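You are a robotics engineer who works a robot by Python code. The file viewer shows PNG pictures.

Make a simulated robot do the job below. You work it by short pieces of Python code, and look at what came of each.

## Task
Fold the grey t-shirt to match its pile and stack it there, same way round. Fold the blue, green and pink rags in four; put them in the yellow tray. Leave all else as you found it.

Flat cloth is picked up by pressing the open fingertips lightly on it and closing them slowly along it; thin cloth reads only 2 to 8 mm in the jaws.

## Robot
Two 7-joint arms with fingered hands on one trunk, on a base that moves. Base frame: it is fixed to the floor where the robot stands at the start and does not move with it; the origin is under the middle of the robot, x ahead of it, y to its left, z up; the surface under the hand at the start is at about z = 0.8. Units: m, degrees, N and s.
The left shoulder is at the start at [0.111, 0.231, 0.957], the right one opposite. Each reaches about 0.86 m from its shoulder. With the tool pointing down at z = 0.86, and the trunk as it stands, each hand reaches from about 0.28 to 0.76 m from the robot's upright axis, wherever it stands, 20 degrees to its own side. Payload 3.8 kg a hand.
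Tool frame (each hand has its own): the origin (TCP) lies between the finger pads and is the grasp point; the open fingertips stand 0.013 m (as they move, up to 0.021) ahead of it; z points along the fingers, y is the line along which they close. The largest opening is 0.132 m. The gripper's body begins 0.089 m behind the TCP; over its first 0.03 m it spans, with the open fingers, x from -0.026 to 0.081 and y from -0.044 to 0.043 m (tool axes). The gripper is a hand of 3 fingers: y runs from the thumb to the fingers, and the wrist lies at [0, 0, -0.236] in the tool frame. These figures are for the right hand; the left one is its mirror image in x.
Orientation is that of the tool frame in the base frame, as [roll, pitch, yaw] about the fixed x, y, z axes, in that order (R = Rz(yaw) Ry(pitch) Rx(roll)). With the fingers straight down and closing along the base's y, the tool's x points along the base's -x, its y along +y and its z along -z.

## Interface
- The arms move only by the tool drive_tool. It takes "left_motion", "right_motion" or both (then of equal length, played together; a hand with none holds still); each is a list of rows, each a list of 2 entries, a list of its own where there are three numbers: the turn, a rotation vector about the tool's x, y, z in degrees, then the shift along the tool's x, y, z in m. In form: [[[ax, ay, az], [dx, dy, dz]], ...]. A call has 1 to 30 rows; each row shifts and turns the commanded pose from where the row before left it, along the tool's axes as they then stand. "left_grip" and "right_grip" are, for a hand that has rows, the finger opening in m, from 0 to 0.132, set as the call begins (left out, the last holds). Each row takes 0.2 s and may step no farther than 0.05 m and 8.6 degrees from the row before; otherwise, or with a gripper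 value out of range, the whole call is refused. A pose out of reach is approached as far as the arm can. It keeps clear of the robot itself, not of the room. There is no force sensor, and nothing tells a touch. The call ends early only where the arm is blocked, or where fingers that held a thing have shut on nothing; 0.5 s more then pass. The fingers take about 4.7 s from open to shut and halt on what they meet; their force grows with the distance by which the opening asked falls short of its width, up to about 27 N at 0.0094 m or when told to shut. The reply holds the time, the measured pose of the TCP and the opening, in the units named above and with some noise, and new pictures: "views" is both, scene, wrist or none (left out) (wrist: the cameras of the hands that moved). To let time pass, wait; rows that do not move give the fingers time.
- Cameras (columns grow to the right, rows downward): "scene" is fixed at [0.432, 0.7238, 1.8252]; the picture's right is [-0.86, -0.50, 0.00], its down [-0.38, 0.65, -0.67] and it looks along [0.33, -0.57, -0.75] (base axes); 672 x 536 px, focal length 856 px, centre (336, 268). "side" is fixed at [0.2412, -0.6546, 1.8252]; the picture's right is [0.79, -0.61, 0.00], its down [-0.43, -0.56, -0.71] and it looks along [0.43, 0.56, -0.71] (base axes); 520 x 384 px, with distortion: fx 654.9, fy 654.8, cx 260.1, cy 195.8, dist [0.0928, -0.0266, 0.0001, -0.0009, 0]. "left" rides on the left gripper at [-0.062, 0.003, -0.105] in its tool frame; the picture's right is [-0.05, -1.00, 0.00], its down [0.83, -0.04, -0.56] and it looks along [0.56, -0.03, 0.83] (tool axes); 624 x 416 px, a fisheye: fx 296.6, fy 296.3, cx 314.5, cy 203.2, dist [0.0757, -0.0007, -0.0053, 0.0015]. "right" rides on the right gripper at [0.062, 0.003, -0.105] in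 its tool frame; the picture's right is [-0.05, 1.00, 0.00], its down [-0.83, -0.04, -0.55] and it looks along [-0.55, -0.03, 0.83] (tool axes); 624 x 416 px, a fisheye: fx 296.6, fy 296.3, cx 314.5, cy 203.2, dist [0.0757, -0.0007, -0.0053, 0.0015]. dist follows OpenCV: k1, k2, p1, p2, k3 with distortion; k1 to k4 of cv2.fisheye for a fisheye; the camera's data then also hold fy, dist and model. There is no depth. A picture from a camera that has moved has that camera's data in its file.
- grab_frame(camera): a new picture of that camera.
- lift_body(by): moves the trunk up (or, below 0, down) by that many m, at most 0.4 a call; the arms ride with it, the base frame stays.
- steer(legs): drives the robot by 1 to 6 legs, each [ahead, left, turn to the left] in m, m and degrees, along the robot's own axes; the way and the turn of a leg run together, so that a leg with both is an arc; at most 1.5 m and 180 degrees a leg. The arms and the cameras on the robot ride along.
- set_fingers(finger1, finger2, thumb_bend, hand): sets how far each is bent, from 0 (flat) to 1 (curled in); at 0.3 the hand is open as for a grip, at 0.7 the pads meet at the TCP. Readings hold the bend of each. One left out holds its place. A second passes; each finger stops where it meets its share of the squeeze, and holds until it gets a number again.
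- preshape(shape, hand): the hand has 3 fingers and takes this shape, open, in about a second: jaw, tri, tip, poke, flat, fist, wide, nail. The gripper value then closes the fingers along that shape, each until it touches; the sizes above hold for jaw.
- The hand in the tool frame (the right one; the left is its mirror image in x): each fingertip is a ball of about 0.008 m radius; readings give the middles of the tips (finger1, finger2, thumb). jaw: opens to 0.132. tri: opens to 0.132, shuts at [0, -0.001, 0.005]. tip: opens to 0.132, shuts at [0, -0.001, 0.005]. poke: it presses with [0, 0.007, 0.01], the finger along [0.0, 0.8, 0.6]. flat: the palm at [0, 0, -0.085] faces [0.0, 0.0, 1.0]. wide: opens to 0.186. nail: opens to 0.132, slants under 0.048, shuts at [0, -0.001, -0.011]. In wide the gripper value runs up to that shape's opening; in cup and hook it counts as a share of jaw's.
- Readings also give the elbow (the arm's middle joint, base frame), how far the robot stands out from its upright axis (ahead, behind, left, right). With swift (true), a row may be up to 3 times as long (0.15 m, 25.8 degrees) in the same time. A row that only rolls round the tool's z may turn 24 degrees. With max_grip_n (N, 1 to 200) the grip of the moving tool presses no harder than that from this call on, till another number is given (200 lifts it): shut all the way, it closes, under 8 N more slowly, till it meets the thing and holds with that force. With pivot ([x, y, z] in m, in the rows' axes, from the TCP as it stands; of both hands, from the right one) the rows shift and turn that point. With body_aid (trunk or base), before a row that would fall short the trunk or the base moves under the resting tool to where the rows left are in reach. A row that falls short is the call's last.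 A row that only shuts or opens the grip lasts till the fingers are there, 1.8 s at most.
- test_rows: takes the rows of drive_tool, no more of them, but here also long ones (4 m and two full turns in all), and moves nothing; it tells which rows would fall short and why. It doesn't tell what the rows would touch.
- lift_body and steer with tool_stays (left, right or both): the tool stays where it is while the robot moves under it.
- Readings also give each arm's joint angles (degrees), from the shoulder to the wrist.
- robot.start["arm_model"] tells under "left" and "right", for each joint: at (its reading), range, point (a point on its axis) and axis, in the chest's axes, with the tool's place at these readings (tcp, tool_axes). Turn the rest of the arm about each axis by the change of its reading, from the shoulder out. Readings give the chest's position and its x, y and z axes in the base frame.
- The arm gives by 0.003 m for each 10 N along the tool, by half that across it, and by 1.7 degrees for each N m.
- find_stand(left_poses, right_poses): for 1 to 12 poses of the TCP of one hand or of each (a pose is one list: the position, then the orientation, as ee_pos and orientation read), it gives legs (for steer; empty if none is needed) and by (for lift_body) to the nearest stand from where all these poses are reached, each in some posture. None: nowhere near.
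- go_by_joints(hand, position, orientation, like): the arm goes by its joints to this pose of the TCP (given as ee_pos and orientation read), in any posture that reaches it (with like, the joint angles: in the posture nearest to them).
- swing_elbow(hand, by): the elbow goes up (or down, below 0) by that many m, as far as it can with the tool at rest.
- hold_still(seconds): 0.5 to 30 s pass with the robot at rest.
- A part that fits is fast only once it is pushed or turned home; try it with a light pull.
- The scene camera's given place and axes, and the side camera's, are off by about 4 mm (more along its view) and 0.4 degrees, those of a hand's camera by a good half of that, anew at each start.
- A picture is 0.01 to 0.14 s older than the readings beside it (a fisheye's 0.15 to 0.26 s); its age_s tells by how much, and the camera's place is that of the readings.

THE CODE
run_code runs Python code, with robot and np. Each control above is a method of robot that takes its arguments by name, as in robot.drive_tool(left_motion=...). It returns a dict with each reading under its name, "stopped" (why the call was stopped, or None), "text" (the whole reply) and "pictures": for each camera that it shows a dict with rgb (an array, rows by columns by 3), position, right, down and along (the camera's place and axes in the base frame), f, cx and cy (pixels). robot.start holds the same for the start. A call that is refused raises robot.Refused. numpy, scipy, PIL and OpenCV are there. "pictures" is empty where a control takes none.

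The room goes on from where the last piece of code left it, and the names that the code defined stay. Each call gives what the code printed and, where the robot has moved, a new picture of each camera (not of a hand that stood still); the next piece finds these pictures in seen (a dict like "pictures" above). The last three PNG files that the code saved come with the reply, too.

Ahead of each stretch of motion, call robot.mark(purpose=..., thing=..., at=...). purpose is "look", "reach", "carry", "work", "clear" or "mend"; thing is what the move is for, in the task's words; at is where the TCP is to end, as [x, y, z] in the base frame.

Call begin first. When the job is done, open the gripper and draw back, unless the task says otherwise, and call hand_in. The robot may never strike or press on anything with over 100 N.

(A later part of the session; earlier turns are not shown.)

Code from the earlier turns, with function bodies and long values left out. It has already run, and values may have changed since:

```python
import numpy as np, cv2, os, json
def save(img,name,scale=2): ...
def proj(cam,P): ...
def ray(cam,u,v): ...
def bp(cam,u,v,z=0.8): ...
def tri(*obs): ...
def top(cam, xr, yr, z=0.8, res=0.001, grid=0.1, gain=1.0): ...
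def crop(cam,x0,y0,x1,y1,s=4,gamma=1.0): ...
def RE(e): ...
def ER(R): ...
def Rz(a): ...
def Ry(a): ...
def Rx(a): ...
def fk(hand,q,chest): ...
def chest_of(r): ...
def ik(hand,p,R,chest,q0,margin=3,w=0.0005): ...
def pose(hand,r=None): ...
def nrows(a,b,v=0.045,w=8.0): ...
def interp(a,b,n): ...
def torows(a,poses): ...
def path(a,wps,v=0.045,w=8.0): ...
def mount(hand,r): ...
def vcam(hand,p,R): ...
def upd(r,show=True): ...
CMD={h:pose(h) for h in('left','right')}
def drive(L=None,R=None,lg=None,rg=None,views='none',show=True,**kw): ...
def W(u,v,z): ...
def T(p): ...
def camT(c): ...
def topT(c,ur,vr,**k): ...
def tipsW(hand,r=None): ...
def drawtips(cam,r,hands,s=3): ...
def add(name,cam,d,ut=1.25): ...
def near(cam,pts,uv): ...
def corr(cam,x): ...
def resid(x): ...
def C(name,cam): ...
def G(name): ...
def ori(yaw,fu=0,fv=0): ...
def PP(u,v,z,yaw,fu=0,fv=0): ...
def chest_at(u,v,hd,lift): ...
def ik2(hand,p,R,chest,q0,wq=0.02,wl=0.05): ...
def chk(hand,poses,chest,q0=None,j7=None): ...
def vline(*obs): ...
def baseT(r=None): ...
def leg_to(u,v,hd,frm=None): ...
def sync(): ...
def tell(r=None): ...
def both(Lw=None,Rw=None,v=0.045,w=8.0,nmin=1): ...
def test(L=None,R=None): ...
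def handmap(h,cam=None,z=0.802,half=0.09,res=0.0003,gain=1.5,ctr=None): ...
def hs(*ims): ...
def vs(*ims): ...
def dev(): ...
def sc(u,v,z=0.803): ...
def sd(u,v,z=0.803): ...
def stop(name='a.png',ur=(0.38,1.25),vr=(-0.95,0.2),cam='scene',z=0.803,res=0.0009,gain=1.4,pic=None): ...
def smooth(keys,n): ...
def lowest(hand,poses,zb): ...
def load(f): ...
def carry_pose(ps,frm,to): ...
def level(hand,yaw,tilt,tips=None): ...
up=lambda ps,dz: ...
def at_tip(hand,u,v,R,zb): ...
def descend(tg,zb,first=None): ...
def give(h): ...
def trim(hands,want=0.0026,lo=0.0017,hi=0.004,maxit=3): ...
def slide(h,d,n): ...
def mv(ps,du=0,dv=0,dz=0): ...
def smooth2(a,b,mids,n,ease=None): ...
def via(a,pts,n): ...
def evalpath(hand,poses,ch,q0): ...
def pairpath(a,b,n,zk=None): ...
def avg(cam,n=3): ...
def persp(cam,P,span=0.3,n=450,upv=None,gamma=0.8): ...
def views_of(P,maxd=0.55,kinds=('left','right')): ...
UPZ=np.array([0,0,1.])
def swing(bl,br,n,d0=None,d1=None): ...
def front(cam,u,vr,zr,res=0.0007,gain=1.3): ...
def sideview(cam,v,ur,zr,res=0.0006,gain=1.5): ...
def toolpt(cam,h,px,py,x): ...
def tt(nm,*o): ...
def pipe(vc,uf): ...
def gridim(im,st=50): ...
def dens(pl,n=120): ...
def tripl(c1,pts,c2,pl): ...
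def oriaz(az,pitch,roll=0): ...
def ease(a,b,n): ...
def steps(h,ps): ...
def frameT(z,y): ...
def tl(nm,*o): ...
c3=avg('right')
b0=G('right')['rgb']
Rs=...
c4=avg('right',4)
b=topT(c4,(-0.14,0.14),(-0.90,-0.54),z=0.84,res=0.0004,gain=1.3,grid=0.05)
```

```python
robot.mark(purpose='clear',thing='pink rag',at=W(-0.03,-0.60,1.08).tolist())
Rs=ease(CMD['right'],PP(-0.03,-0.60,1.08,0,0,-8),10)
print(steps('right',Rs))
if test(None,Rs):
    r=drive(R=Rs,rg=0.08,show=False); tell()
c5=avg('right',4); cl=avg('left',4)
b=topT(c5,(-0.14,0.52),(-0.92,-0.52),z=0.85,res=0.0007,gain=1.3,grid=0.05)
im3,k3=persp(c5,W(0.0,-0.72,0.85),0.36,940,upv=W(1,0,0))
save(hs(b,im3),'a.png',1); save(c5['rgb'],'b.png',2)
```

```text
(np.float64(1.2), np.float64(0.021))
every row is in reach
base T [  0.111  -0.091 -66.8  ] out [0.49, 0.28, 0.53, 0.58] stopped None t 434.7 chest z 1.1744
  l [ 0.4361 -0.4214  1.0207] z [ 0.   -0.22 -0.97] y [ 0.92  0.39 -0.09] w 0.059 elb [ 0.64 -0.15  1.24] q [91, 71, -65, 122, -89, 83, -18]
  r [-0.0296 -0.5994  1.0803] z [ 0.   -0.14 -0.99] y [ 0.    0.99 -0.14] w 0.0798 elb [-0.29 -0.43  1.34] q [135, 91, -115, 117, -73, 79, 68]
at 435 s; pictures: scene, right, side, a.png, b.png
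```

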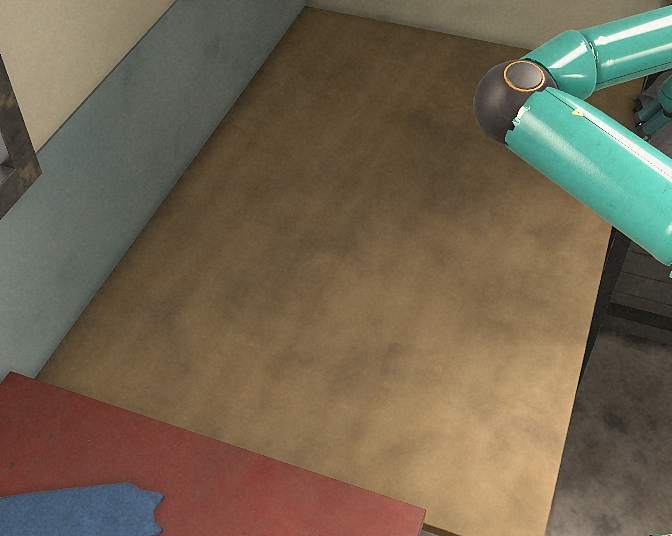

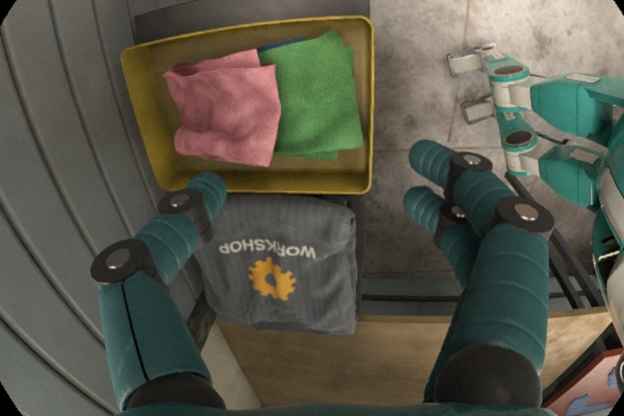

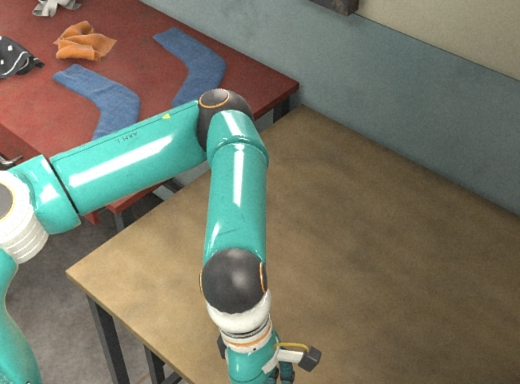

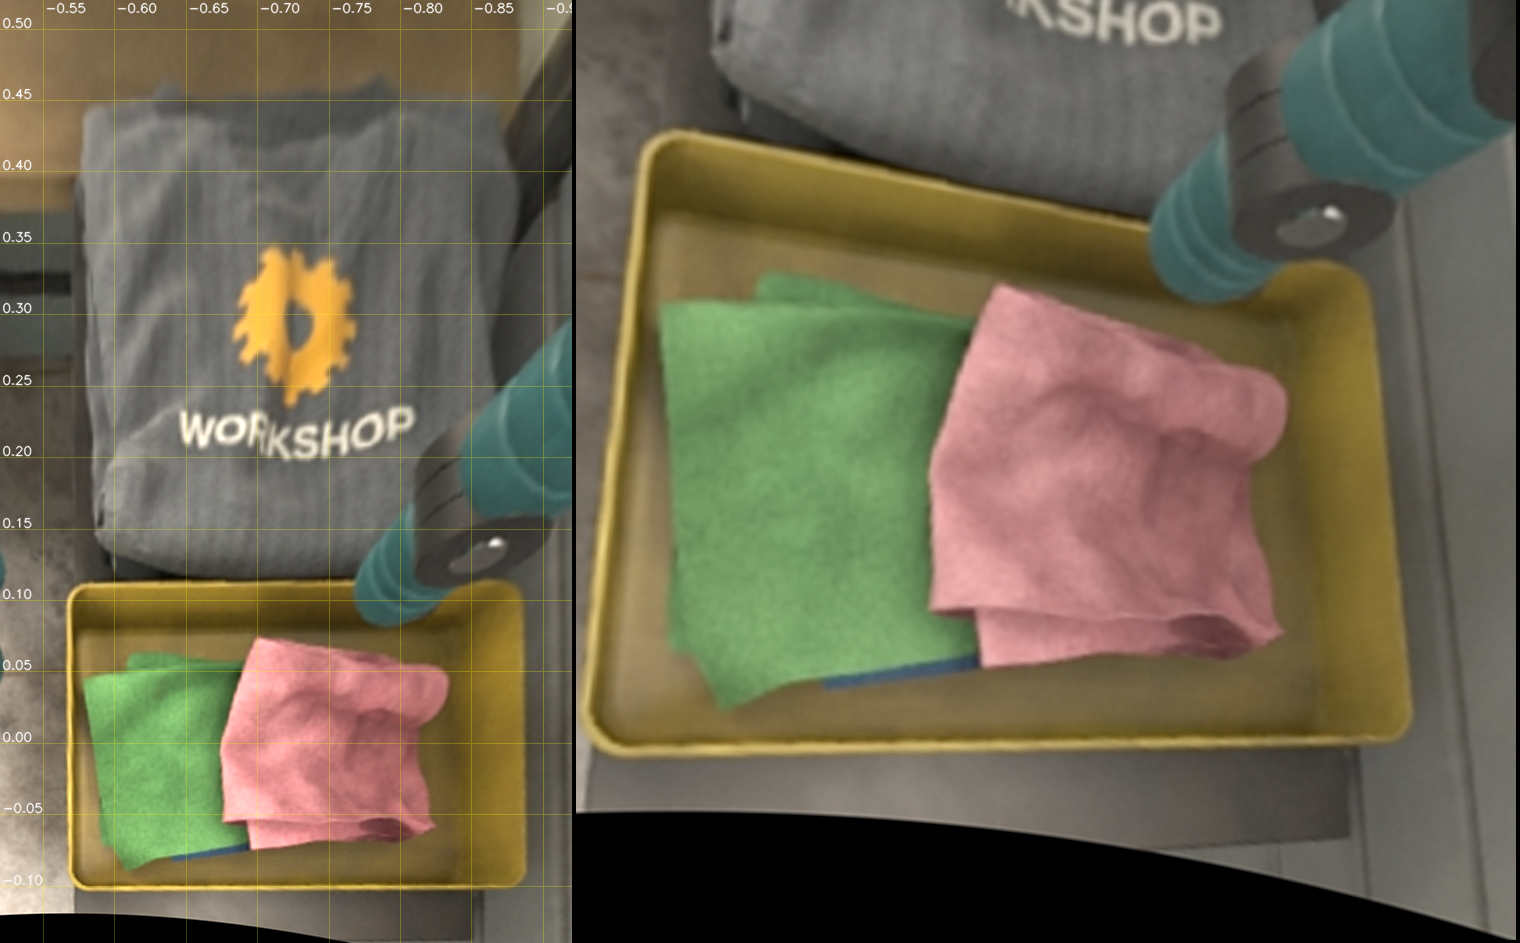

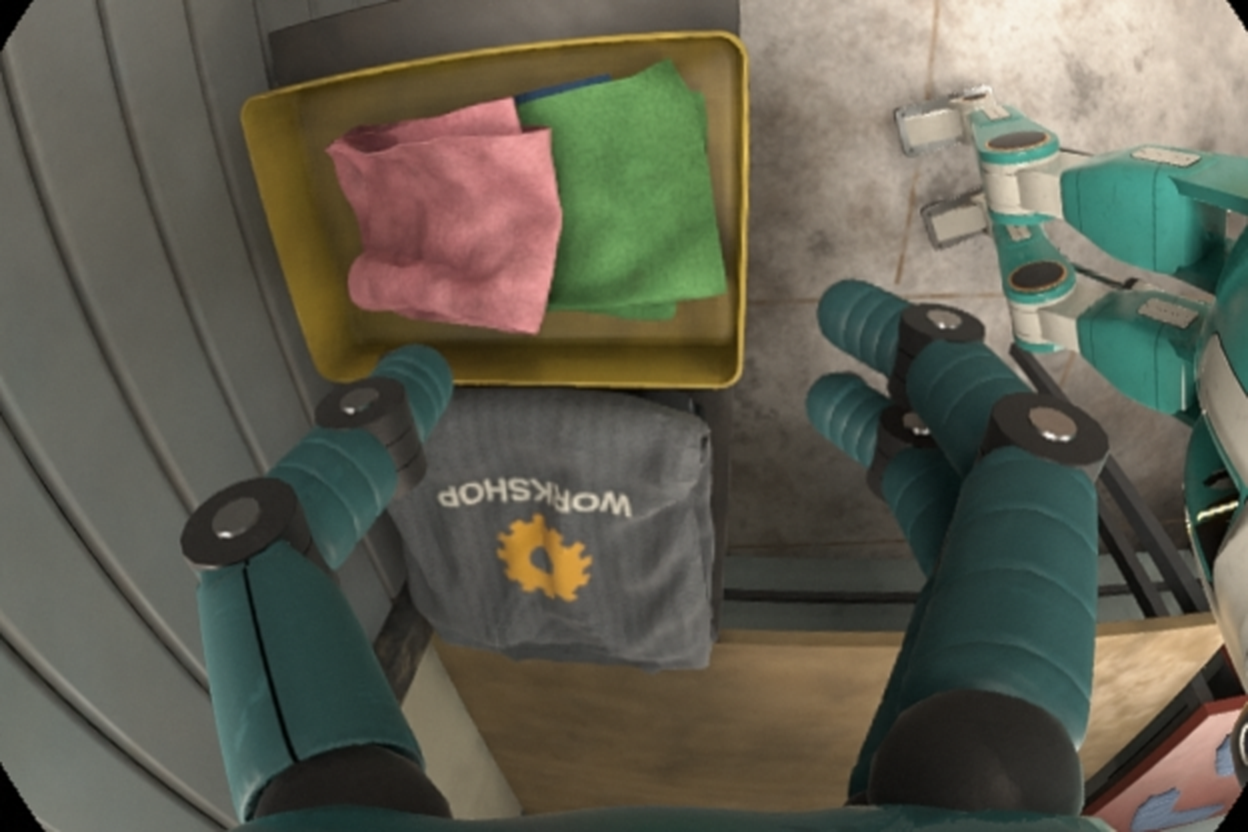

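```python
st=robot.start['pictures']
s0=st['scene']['rgb']; d0=st['side']['rgb']
s1=avg('scene')['rgb']; d1=avg('side')['rgb']
save(vs(hs(s0,s1),hs(d0,d1)),'a.png',1)
c6=avg('right',4)
d=np.abs(cv2.GaussianBlur(c6['rgb'].astype(float),(0,0),1.5)-cv2.GaussianBlur(c5['rgb'].astype(float),(0,0),1.5)).max(-1)
print('change in tray/pile view',d[10:340,120:375].max().round(1))
cl=avg('left',4); im,_=persp(cl,W(0.26,-0.62,0.84),0.5,800,upv=UPZ); save(im,'b.png',1)
```

```text
change in tray/pile view 4.9
at 435 s; pictures: a.png, b.png
```

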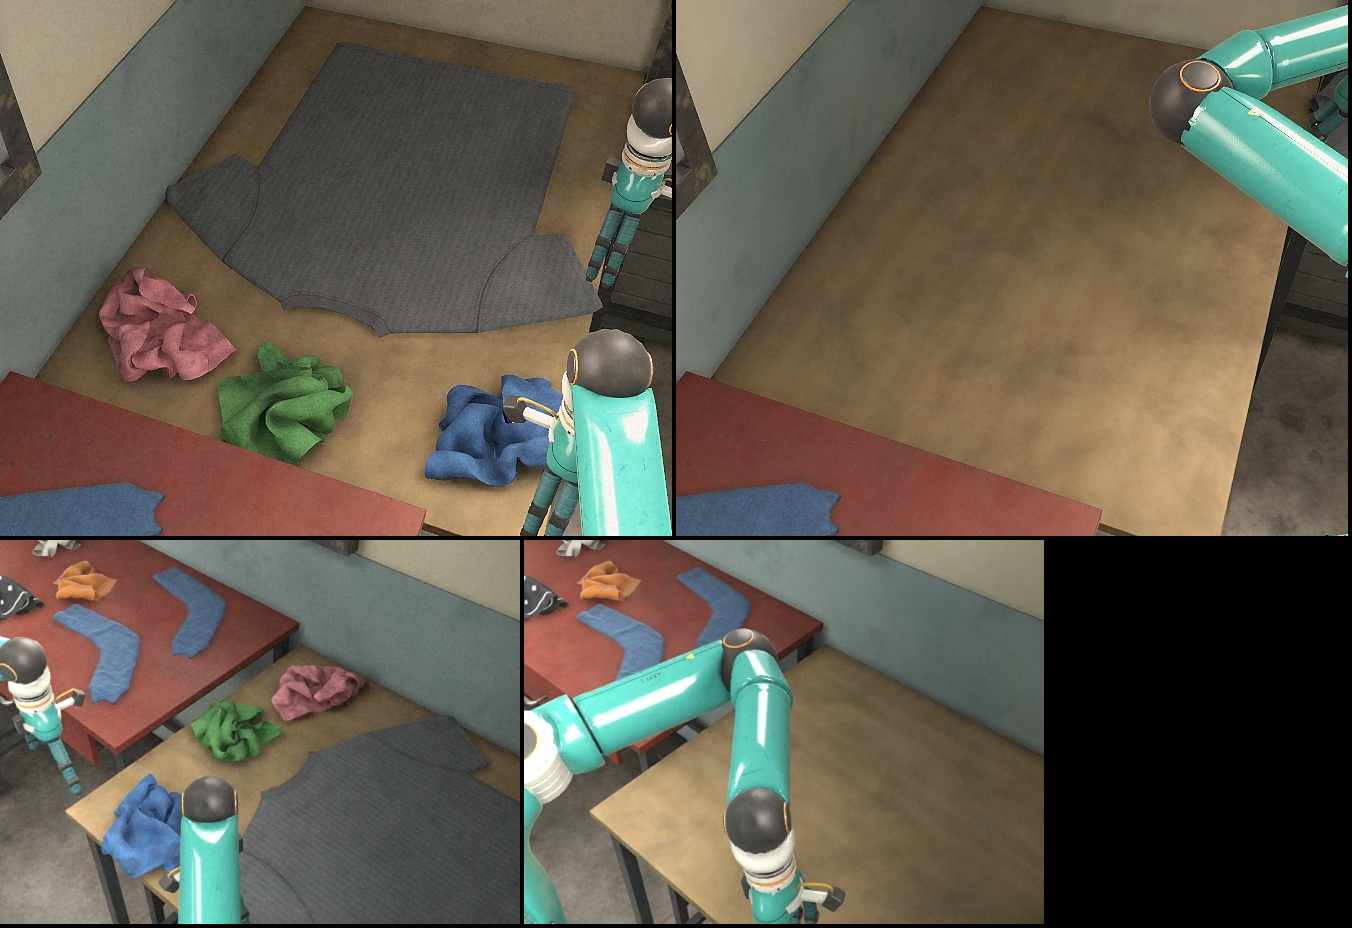

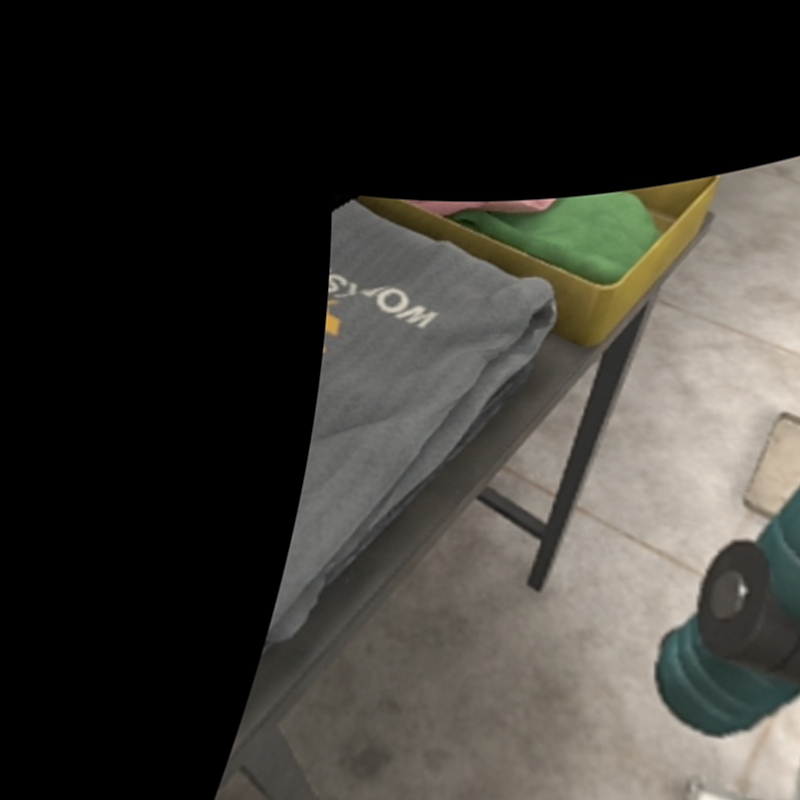

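Request:
hand_in()

```text
Handed in.
```

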